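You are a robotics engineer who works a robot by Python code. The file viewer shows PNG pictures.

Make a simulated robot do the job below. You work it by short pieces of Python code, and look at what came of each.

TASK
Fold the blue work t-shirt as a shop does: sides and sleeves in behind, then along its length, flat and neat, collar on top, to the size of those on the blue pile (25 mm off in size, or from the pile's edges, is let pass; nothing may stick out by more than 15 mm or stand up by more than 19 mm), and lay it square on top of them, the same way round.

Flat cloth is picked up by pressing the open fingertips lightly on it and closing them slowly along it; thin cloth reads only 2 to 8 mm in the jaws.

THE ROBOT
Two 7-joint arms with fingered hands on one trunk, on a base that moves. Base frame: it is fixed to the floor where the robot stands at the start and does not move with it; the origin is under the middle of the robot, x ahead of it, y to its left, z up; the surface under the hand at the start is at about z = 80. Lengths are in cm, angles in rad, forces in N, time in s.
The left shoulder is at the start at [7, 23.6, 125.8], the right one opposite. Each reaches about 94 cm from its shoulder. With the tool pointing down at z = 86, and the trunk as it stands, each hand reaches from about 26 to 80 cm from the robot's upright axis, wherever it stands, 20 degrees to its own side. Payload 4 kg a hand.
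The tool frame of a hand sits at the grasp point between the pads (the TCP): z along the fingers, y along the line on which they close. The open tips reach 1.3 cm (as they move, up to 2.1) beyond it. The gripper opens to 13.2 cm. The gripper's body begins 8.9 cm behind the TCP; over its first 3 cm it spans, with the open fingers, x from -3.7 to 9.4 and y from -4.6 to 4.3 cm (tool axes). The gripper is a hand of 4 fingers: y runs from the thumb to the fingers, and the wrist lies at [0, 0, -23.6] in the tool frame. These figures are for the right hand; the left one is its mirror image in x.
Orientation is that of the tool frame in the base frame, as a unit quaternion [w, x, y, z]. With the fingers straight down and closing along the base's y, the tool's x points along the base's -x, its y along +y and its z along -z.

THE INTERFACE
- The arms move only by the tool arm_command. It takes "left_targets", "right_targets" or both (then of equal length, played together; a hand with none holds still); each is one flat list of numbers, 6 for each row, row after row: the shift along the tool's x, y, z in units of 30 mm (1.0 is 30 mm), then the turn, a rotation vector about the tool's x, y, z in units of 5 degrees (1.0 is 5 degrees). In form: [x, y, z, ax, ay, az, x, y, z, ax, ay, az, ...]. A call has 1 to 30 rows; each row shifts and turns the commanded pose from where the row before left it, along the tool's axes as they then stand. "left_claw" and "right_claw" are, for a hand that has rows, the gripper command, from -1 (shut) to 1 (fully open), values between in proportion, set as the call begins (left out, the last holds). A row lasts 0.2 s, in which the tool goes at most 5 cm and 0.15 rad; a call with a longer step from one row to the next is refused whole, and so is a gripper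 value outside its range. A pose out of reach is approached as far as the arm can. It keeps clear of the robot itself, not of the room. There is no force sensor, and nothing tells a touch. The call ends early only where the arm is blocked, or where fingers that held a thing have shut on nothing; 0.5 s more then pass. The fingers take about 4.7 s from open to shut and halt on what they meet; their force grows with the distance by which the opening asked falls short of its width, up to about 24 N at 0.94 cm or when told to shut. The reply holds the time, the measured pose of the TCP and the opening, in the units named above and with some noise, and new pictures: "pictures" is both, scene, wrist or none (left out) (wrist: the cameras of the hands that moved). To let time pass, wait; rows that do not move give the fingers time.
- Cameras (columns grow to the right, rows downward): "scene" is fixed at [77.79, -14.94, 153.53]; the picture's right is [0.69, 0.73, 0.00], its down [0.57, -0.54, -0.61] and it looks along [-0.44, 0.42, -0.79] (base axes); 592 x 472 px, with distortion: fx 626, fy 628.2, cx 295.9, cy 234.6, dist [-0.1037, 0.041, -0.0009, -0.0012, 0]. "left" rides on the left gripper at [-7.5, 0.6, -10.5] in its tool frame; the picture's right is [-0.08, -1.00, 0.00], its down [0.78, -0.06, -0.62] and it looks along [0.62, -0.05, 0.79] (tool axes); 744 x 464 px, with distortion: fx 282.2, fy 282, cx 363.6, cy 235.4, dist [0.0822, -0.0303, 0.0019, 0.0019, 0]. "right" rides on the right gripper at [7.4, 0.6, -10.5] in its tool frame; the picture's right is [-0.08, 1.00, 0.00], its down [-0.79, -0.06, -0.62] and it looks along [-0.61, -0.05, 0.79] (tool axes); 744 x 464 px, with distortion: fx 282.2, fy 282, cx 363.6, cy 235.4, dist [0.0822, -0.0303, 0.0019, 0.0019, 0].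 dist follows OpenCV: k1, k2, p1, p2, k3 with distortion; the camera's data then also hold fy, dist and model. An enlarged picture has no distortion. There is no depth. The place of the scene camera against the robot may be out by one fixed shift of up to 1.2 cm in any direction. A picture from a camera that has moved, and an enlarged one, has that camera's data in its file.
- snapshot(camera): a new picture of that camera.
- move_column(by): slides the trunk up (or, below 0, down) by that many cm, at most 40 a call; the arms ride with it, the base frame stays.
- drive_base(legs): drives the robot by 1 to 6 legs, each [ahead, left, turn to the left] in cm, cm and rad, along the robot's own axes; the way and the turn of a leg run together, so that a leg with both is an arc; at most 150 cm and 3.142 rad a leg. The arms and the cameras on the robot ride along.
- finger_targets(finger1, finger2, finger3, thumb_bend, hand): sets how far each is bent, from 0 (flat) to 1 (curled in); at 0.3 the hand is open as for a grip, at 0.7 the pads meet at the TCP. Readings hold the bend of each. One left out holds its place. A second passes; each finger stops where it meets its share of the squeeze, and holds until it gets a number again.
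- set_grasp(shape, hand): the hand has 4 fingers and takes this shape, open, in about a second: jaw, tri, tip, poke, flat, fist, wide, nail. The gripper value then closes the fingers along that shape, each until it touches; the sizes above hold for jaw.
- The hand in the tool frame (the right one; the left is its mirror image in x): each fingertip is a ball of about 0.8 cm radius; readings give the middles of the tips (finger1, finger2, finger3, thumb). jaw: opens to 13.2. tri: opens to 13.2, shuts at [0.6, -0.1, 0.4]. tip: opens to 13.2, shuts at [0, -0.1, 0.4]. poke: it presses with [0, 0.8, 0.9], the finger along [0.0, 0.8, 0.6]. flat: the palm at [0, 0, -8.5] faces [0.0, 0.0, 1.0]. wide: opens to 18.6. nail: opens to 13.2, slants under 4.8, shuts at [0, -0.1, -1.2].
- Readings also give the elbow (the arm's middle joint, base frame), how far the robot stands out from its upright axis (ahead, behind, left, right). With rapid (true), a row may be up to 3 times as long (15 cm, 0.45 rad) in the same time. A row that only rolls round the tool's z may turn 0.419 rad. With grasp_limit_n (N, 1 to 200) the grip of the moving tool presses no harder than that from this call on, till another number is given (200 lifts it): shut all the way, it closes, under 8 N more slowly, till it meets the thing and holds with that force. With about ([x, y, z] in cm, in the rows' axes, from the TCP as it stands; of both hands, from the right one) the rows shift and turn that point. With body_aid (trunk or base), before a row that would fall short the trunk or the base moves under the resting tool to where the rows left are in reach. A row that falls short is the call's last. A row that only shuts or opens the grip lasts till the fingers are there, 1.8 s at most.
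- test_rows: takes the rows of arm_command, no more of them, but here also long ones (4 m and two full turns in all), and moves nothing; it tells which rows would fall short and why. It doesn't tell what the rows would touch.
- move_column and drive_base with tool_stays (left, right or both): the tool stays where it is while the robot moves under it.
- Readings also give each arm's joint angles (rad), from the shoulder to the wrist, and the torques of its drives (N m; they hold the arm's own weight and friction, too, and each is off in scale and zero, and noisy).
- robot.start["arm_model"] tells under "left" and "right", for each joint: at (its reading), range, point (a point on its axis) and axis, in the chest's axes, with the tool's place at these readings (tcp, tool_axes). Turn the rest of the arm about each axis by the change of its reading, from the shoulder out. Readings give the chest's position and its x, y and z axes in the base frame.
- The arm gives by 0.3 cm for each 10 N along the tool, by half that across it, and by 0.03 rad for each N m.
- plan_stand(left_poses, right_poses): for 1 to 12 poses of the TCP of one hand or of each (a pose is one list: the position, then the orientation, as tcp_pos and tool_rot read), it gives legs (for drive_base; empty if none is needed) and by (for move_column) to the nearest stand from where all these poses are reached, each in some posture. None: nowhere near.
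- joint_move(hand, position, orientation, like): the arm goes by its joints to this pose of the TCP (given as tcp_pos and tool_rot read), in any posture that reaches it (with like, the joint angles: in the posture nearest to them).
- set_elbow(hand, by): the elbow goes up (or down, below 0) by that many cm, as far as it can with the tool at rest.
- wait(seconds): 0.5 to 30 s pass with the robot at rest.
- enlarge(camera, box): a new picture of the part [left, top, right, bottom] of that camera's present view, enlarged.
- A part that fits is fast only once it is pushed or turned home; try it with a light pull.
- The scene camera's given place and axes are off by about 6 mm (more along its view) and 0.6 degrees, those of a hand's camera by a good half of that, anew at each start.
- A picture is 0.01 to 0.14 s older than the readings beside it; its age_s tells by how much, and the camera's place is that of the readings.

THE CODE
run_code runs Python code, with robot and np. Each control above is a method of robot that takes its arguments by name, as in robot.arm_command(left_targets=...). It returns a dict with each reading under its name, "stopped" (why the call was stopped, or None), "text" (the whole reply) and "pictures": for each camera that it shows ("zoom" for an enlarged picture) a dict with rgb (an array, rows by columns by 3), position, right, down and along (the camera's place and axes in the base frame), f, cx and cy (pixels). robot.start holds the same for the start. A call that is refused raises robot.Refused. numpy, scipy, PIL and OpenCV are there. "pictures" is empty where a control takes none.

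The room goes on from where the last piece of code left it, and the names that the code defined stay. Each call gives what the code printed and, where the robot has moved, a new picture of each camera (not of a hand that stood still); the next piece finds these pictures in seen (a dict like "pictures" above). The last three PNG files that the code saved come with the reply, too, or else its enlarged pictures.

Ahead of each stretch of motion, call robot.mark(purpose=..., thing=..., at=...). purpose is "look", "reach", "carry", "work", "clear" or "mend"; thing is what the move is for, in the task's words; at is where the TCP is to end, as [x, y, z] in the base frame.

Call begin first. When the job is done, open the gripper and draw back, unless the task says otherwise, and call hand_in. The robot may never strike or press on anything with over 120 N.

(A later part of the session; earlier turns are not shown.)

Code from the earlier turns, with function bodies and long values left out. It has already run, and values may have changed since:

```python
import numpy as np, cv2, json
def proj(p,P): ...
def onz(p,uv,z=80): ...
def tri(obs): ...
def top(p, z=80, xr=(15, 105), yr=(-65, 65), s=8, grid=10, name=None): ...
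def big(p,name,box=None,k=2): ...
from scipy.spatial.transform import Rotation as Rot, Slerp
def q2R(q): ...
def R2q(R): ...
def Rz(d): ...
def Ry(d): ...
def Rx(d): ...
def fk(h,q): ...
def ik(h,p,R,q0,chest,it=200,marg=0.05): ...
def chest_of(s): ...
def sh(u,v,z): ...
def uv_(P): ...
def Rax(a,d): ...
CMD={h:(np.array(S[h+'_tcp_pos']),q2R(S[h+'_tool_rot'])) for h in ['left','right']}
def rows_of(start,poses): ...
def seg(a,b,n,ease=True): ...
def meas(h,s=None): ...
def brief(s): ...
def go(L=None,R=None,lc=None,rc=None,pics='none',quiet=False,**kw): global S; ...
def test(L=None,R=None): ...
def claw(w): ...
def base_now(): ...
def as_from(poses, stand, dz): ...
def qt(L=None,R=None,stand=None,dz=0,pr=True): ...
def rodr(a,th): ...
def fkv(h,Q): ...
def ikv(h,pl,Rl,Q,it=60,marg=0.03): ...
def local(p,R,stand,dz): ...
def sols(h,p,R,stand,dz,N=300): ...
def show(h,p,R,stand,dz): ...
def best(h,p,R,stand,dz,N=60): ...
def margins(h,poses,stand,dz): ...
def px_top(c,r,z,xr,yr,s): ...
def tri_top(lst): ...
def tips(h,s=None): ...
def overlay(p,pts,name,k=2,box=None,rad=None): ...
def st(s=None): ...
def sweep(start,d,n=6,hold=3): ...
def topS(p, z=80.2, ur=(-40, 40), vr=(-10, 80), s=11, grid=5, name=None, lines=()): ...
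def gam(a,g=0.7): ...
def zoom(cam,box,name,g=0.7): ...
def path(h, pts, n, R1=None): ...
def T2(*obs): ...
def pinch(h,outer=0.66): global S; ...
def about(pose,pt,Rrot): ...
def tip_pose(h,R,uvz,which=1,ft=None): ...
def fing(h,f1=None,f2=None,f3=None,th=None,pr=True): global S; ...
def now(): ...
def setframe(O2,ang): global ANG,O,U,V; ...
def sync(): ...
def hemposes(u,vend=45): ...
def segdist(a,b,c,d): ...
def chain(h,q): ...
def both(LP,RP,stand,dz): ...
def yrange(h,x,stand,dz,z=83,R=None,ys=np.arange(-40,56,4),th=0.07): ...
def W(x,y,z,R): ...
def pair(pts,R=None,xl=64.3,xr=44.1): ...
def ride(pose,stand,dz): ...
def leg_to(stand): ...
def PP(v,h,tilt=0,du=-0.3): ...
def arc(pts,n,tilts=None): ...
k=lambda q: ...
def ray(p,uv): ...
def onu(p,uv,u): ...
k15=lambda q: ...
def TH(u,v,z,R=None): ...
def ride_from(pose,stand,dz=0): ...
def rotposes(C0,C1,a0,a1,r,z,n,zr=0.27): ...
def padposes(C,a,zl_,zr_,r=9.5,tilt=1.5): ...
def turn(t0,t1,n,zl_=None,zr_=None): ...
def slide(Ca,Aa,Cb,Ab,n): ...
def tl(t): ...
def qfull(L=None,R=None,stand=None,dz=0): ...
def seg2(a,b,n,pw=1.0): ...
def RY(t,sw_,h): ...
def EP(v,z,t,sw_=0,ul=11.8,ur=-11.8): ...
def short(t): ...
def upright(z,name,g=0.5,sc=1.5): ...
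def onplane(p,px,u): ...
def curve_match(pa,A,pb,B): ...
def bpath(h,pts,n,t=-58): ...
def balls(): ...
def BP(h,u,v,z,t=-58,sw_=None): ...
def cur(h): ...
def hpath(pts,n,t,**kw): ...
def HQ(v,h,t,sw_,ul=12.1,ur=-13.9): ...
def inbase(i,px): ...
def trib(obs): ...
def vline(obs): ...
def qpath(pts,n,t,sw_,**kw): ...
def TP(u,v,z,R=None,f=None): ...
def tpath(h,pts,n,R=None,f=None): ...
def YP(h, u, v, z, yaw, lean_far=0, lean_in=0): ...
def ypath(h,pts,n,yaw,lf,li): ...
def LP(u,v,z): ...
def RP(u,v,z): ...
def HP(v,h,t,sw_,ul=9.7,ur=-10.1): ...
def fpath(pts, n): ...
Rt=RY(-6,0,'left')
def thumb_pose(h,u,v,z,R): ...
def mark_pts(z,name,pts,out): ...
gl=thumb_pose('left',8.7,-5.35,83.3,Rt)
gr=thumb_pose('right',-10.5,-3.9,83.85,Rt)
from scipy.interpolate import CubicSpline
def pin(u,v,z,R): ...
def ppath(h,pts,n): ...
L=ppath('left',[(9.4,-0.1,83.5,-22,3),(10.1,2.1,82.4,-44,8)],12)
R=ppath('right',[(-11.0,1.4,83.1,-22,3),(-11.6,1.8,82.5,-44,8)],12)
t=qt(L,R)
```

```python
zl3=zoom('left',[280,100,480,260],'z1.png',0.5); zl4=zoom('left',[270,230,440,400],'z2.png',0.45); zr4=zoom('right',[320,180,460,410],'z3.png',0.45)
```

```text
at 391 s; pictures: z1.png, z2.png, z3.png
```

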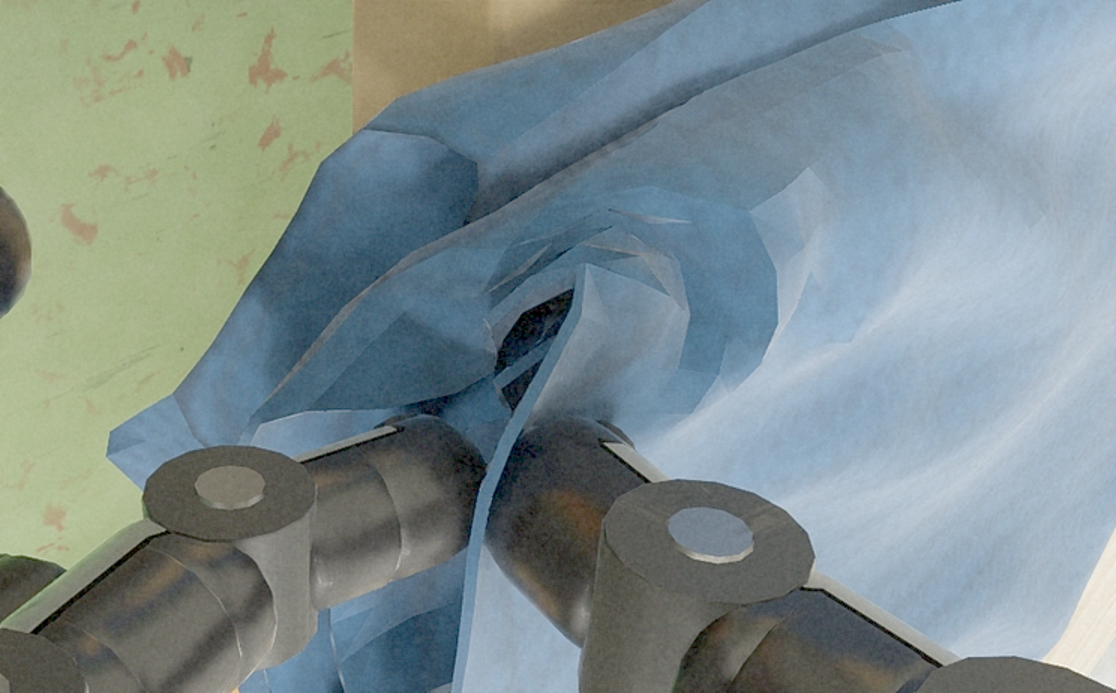

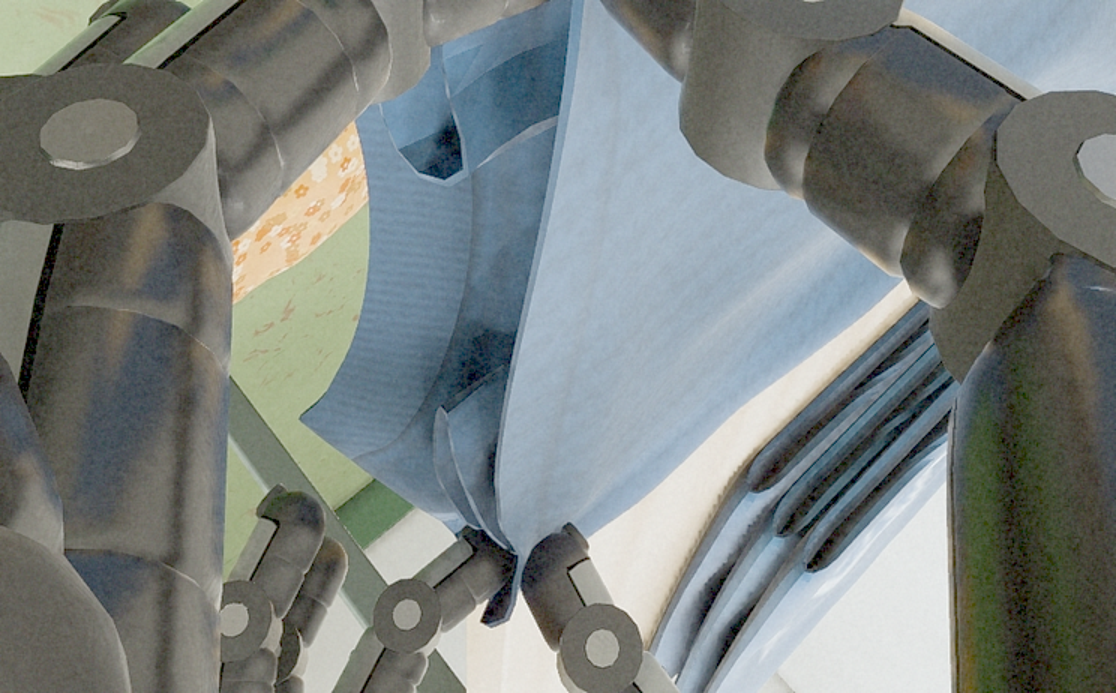

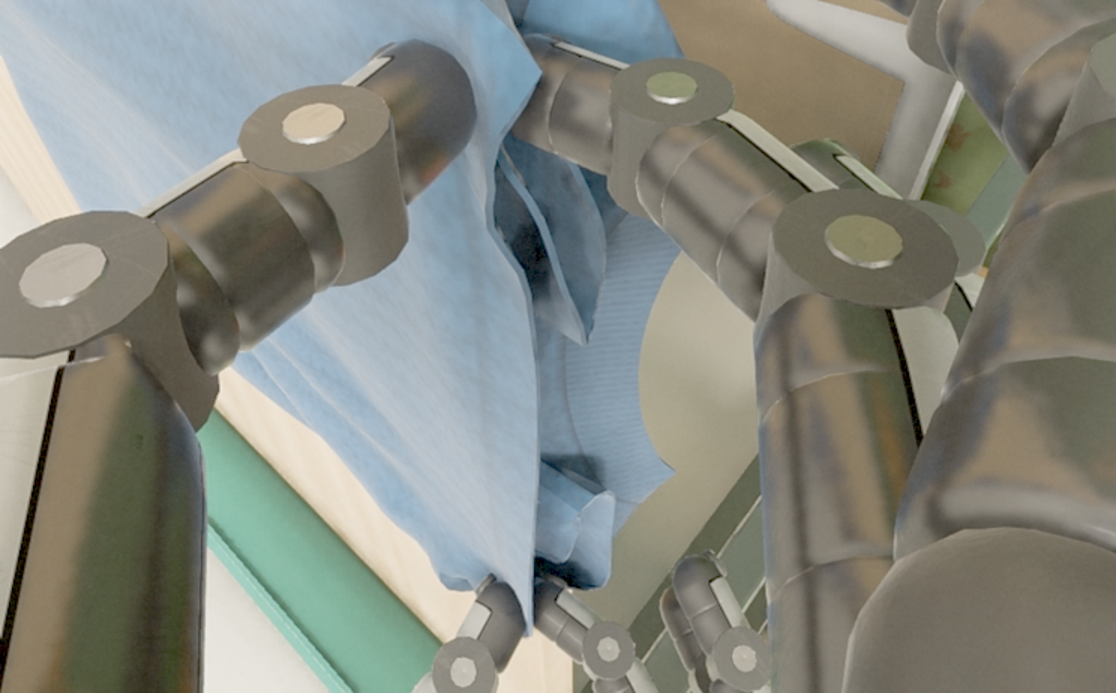

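```python
zs=zoom('scene',[190,165,270,229],'z1.png',0.6); zl3=zoom('left',[330,125,450,215],'z2.png',0.5); zr4=zoom('right',[340,345,430,405],'z3.png',0.5)
print('corner',onplane(zs,(400,170),12.3))
```

```text
corner [12.3   0.58 83.92]
at 391 s; pictures: z1.png, z2.png, z3.png
```

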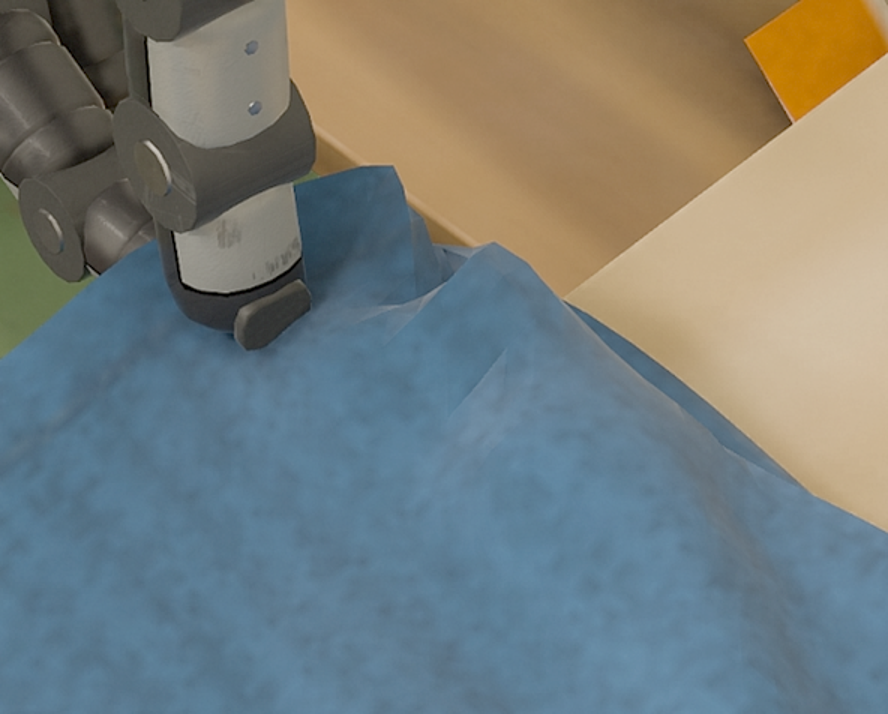

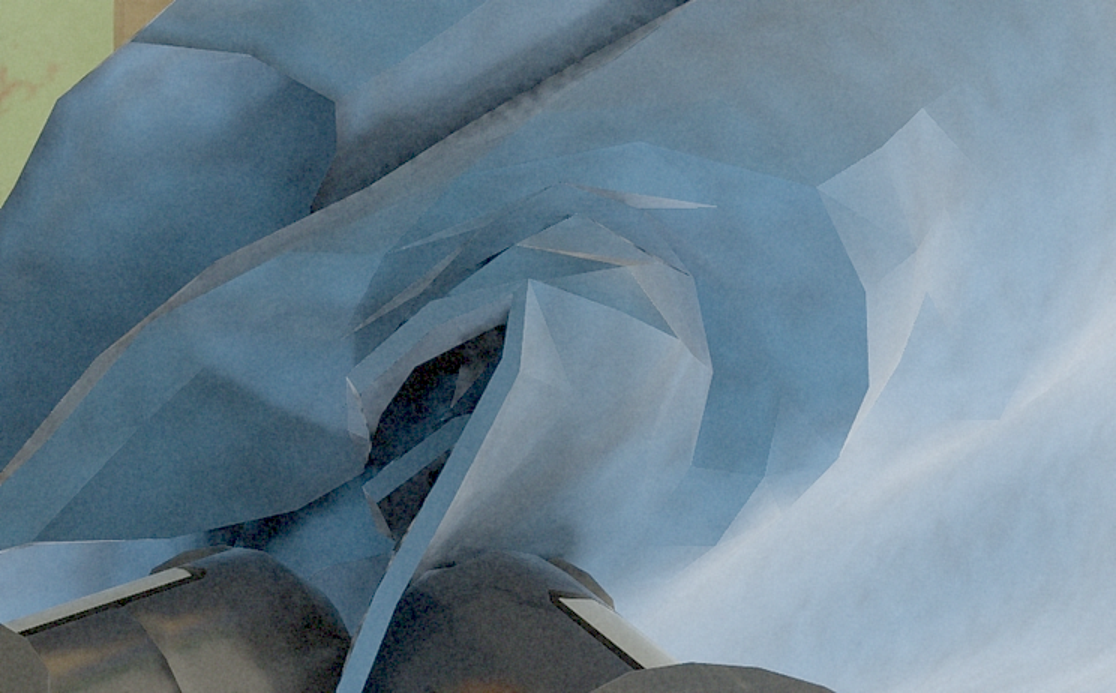

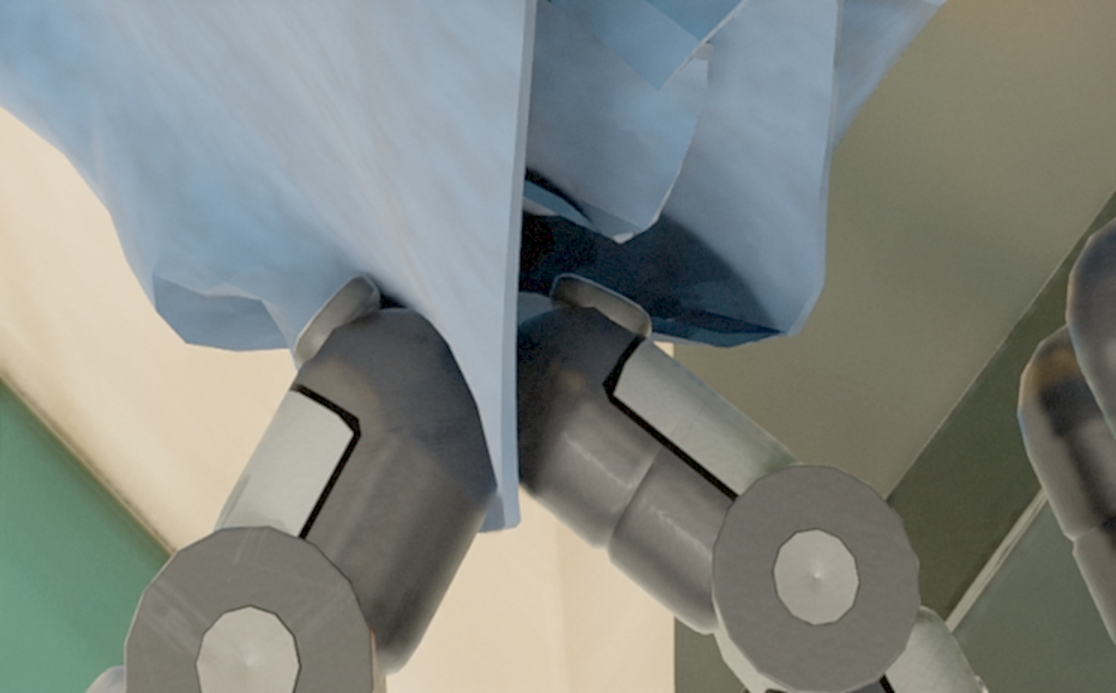

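```python
print('tip',T2((zs,(395,168)),(zl3,(530,280))),T2((zs,(362,166)),(zl3,(522,370))))
print('rim',T2((zs,(495,243)),(zl3,(820,188))),T2((zs,(495,243)),(zl3,(866,295))),T2((zs,(495,243)),(zl3,(640,143))))
print('rim r',T2((zs,(495,243)),(zr4,(190,345))),T2((zl3,(866,295)),(zr4,(190,345))))
def onzz(p,px,z): X=onz(p,k15(px),z)[0]; return np.round(np.r_[uv_(X),X[2]],2)
for px in [(350,380),(368,440),(300,510),(30,540),(570,215),(365,490),(460,420),(380,250)]:
    print(px,[onzz(zl3,px,z).tolist() for z in (81,81.7,82.4)])
print('flap hem'); curve_match(zr4,[(790,335),(700,345),(820,280)],zl3,[(368,440),(300,510),(215,530),(30,540),(0,550)])
balls()
```

```text
tip (array([13.06,  1.56, 82.64]), array([0.08, 0.08])) (array([12.68,  1.76, 82.83]), array([0.1, 0.1]))
rim (array([12.95, -0.6 , 82.84]), array([0.08, 0.08])) (array([12.58, -0.8 , 83.25]), array([0.09, 0.09])) (array([13.24,  0.02, 82.09]), array([0.08, 0.08]))
rim r (array([12.48, -1.09, 83.55]), array([0.02, 0.02])) (array([12.41, -0.98, 83.36]), array([0.21, 0.21]))
(350, 380) [[11.43, 1.06, 81.0], [12.11, 1.78, 81.7], [12.79, 2.5, 82.4]]
(368, 440) [[10.9, 0.85, 81.0], [11.63, 1.59, 81.7], [12.35, 2.33, 82.4]]
(300, 510) [[10.61, 1.41, 81.0], [11.36, 2.1, 81.7], [12.11, 2.79, 82.4]]
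(30, 540) [[11.37, 3.48, 81.0], [12.05, 3.99, 81.7], [12.73, 4.49, 82.4]]
(570, 215) [[11.92, -0.8, 81.0], [12.55, 0.09, 81.7], [13.19, 0.97, 82.4]]
(365, 490) [[10.5, 0.84, 81.0], [11.26, 1.58, 81.7], [12.02, 2.32, 82.4]]
(460, 420) [[10.69, -0.0, 81.0], [11.43, 0.81, 81.7], [12.18, 1.63, 82.4]]
(380, 250) [[12.27, 0.91, 81.0], [12.87, 1.64, 81.7], [13.48, 2.38, 82.4]]
flap hem
    (790, 335) [10.73  3.22 80.3 ] [0.02 0.02] 118
    (700, 345) [10.91  2.67 80.82] [0.01 0.01] 74
    (820, 280) [10.42  3.09 79.92] [0.14 0.14] 117
left [[12.42, 5.7, 78.29], [10.22, 2.71, 81.71], [7.87, 6.12, 78.73], [10.26, 1.64, 82.97]]
right [[-13.8, 5.31, 78.24], [-11.49, 2.39, 81.52], [-9.11, 5.72, 78.65], [-11.59, 1.19, 83.04]]
at 391 s; pictures: none, as the robot has not moved
```

```python
robot.mark(purpose='mend',thing='dented left hem corner of the blue work t-shirt',at=[float(x) for x in sh(12.4,1,83)])
fing('left',None,0.70,None,0.55)
p0,R0=CMD['left']
L=path('left',[tuple(np.r_[uv_(p0)+[1.0,-0.9],p0[2]+0.25]),tuple(np.r_[uv_(p0)+[2.3,-1.1],p0[2]+0.3])],6)
t=qt(L,None)
if 'every row' in t:
    go(L,None,quiet=True); balls()
    zs=zoom('scene',[190,160,280,232],'z1.png',0.6); zl3=zoom('left',[280,110,480,290],'z2.png',0.5); zr4=zoom('right',[330,335,430,410],'z3.png',0.5)
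```

```text
left t 391.8 [0.42, 0.7, 0.42, 0.55] [[-2.29, 5.44, 0.49], [-0.05, 0.82, 0.52], [2.3, 5.44, 0.53], [0.01, -3.43, 0.45]] None
(np.float64(-22.3), np.float64(7.01), np.float64(3.437746770784939)) 0 every row is in reach
left [[14.8, 4.59, 78.57], [12.58, 1.44, 81.96], [10.25, 5.0, 79.0], [12.52, -1.59, 84.94]]
right [[-13.78, 5.32, 78.24], [-11.47, 2.39, 81.51], [-9.1, 5.73, 78.65], [-11.56, 1.18, 83.03]]
at 394 s; pictures: scene, left, z1.png, z2.png, z3.png
```

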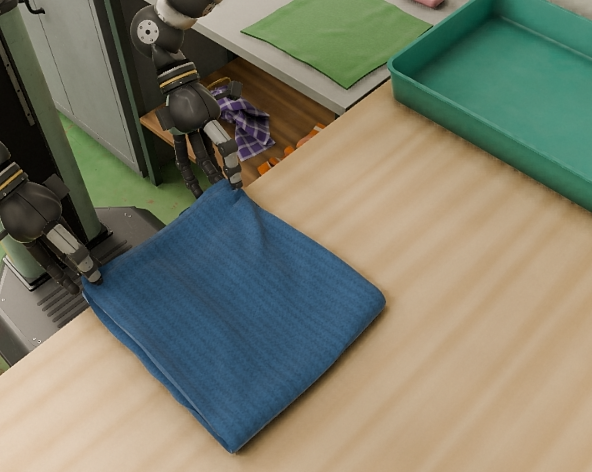

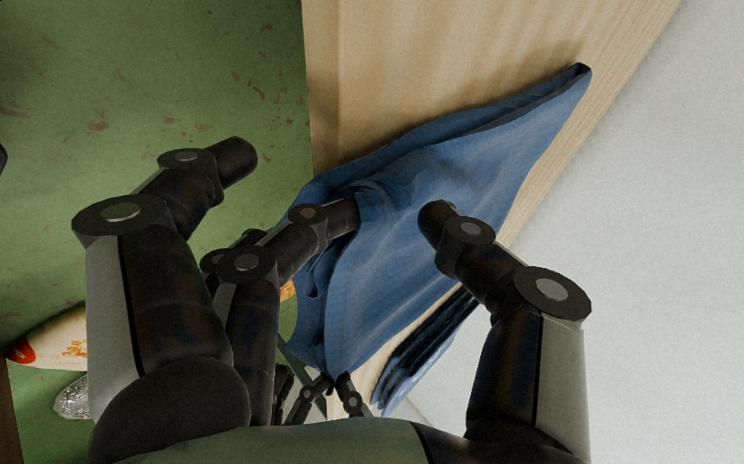

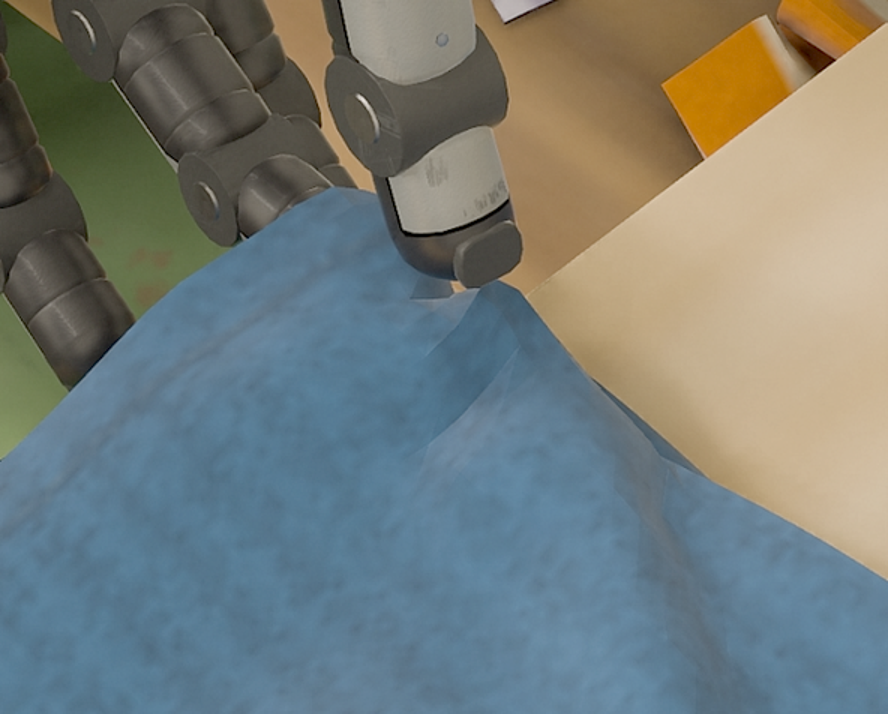

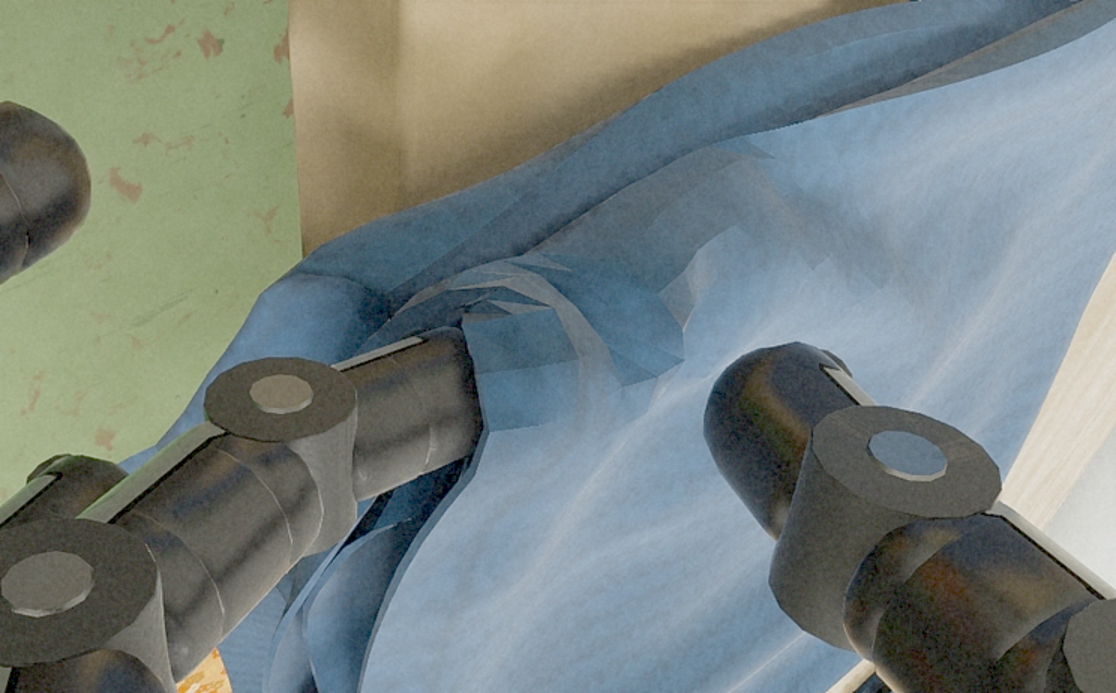

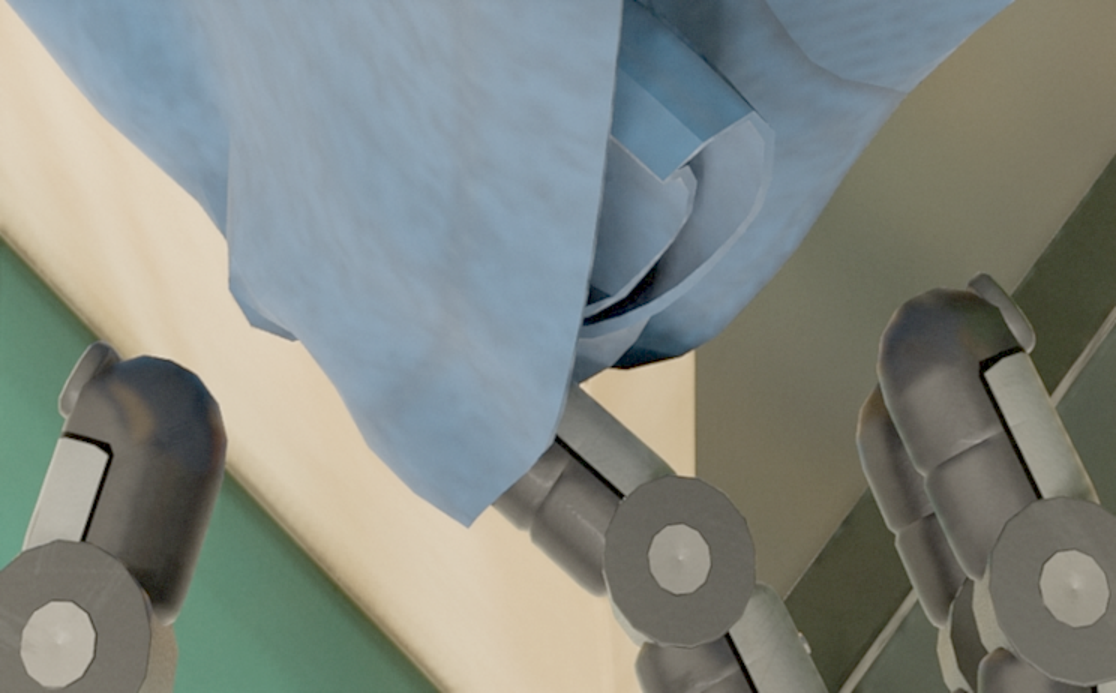

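```python
fing('left',None,0.73,None,0.74)
p0,R0=CMD['left']
L=path('left',[tuple(np.r_[uv_(p0)+[0.25,1.3],p0[2]+0.1]),tuple(np.r_[uv_(p0)+[0.4,2.5],p0[2]-0.1])],7)
t=qt(L,None)
if 'every row' in t:
    go(L,None,quiet=True); balls()
    p=robot.snapshot(camera='scene')['pictures']['scene']
    topS(p,81.0,(-22,22),(-36,14),18,name='z1.png')
    zl3=zoom('left',[280,110,480,290],'z2.png',0.5); zr4=zoom('right',[330,335,430,410],'z3.png',0.5)
```

```text
left t 394.4 [0.42, 0.71, 0.42, 0.68] [[-2.29, 5.44, 0.49], [-0.01, 0.75, 0.3], [2.3, 5.44, 0.53], [-0.06, -1.06, 0.32]] None
(np.float64(-22.3), np.float64(7.01), np.float64(3.437746770784939)) 0 every row is in reach
left [[15.16, 7.06, 78.38], [12.97, 4.09, 81.89], [10.61, 7.48, 78.81], [12.93, 2.81, 83.26]]
right [[-13.8, 5.29, 78.22], [-11.49, 2.37, 81.5], [-9.12, 5.7, 78.63], [-11.59, 1.17, 83.02]]
at 399 s; pictures: scene, left, z1.png, z2.png, z3.png
```

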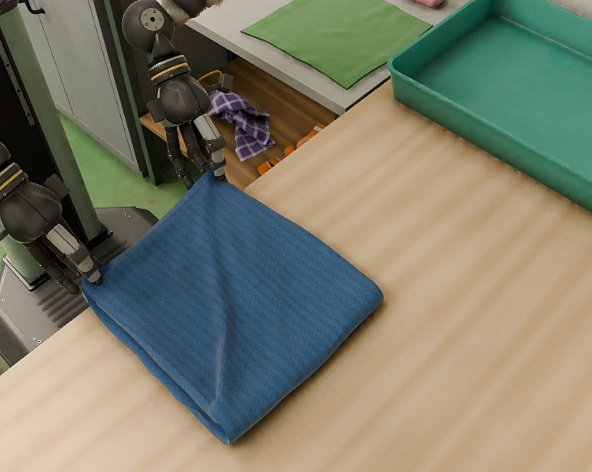

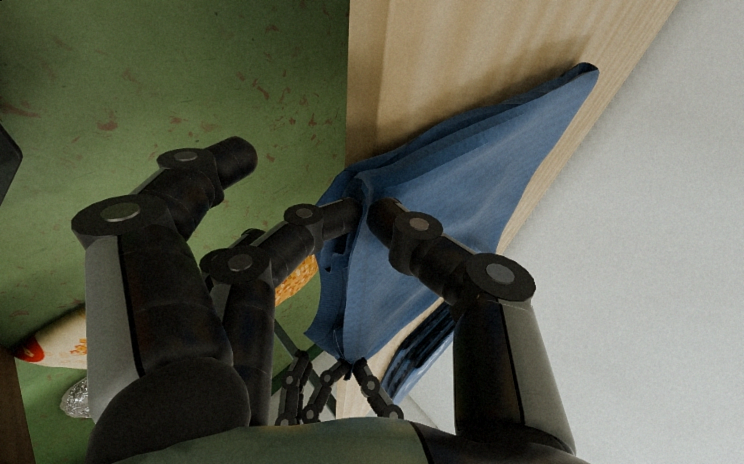

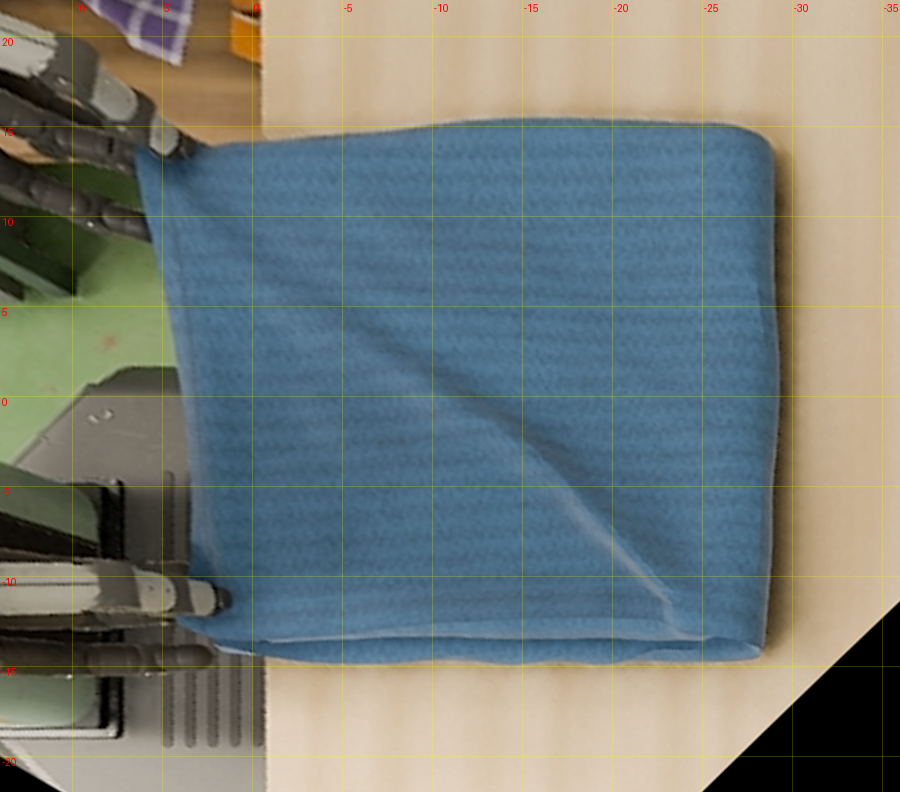

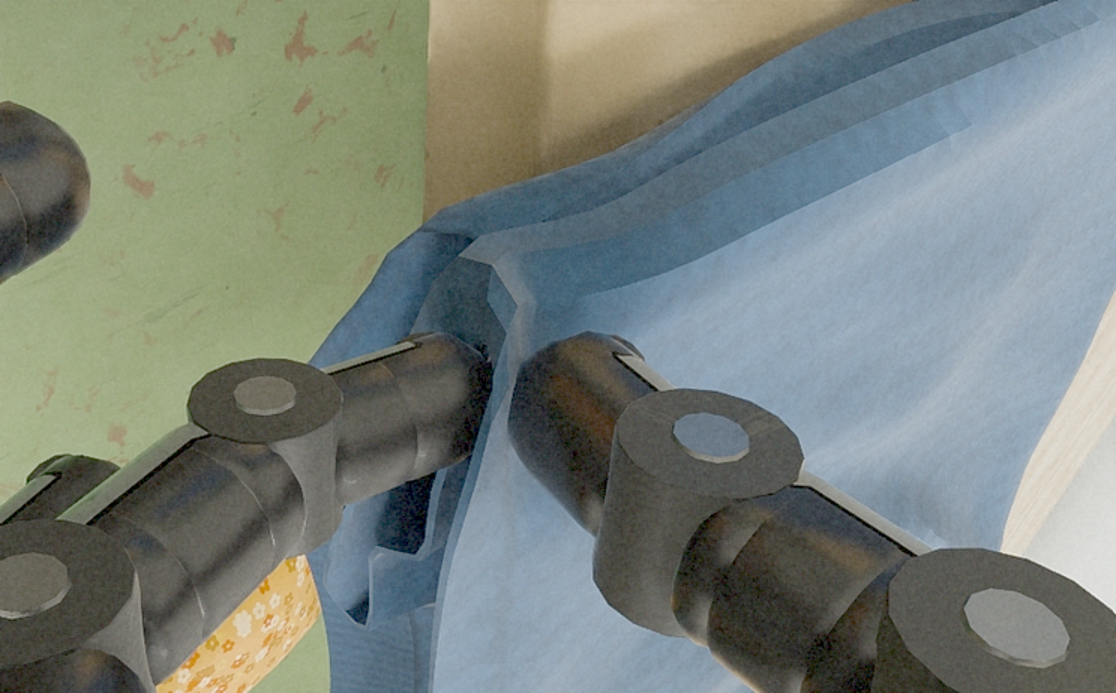

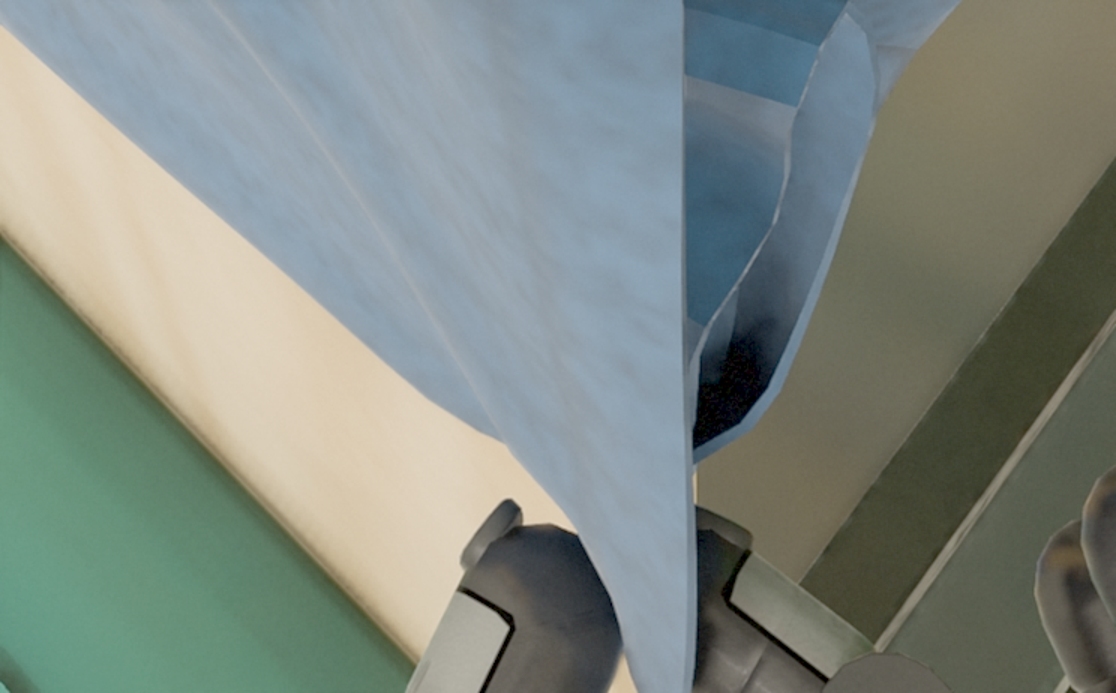

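```python
zl3=zoom('left',[270,130,430,400],'z1.png',0.45); zr3=zoom('right',[310,120,480,400],'z2.png',0.45); zs=zoom('scene',[70,250,250,460],'z3.png',0.6)
```

```text
at 400 s; pictures: z1.png, z2.png, z3.png
```

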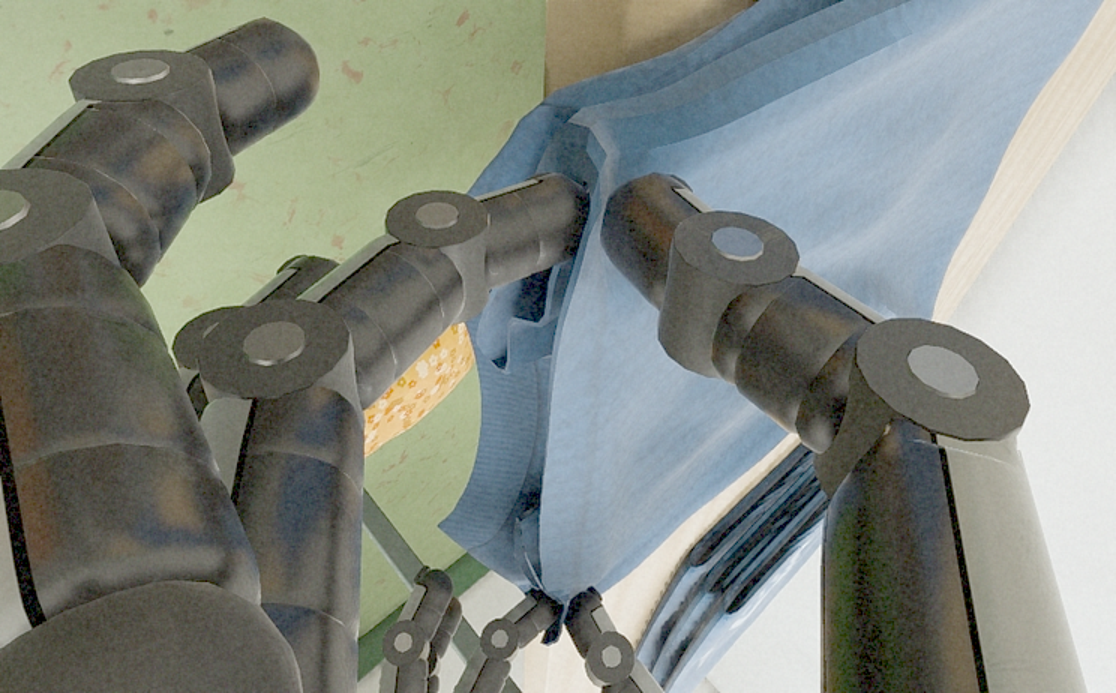

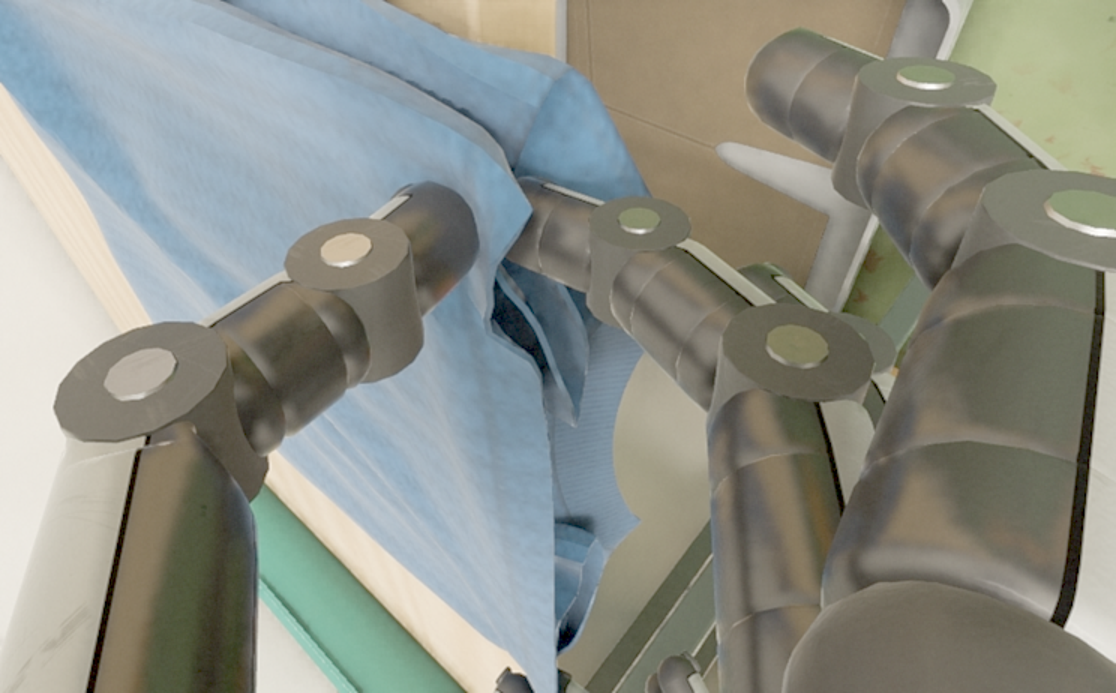

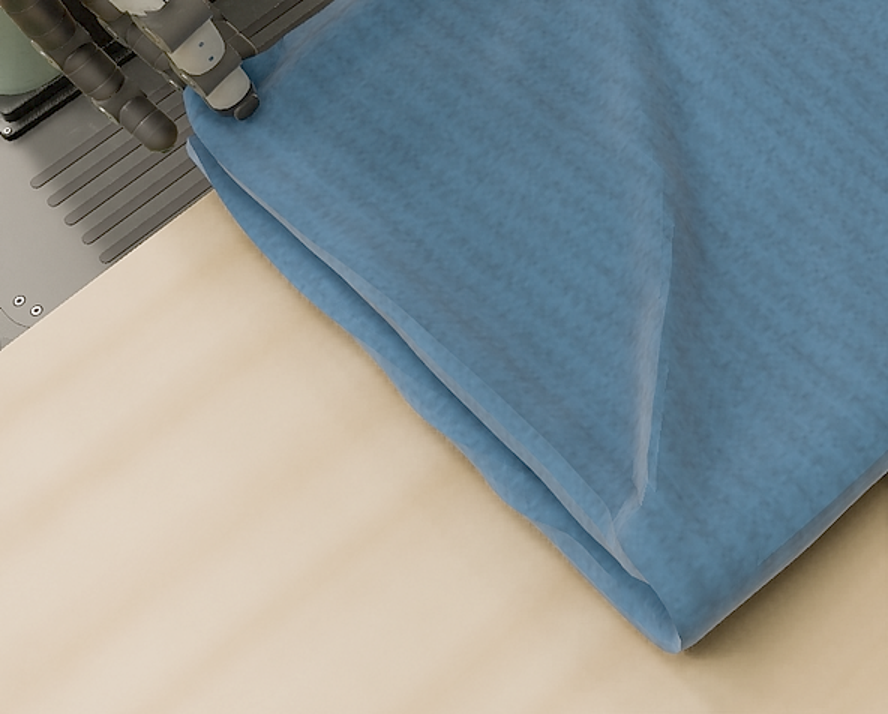

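```python
robot.mark(purpose='work',thing='set the hem of the blue work t-shirt level with the shoulders',at=[float(x) for x in sh(0,1.5,82.5)])
L=ppath('left',[(12.5,2.2,82.55,-44,8),(12.1,1.1,82.5,-44,8)],7); R=ppath('right',[(-11.9,1.7,82.5,-44,8),(-12.1,1.6,82.5,-44,8)],7)
t=qt(L,R)
if 'every row' in t:
    go(L,R,quiet=True); balls()
    p=robot.snapshot(camera='scene')['pictures']['scene']
    topS(p,81.0,(-22,22),(-36,14),18,name='z1.png')
    zl3=zoom('left',[280,110,480,290],'z2.png',0.5); zr3=zoom('right',[260,110,460,290],'z3.png',0.5)
```

```text
(np.float64(-22.3), np.float64(7.01), np.float64(3.437746770784939)) 0 every row is in reach
left [[14.49, 4.8, 78.26], [12.15, 1.8, 81.67], [9.94, 5.22, 78.69], [12.27, 0.53, 83.12]]
right [[-14.26, 5.11, 78.24], [-11.95, 2.18, 81.51], [-9.57, 5.51, 78.65], [-12.05, 0.97, 83.03]]
at 402 s; pictures: scene, right, left, z1.png, z2.png, z3.png
```

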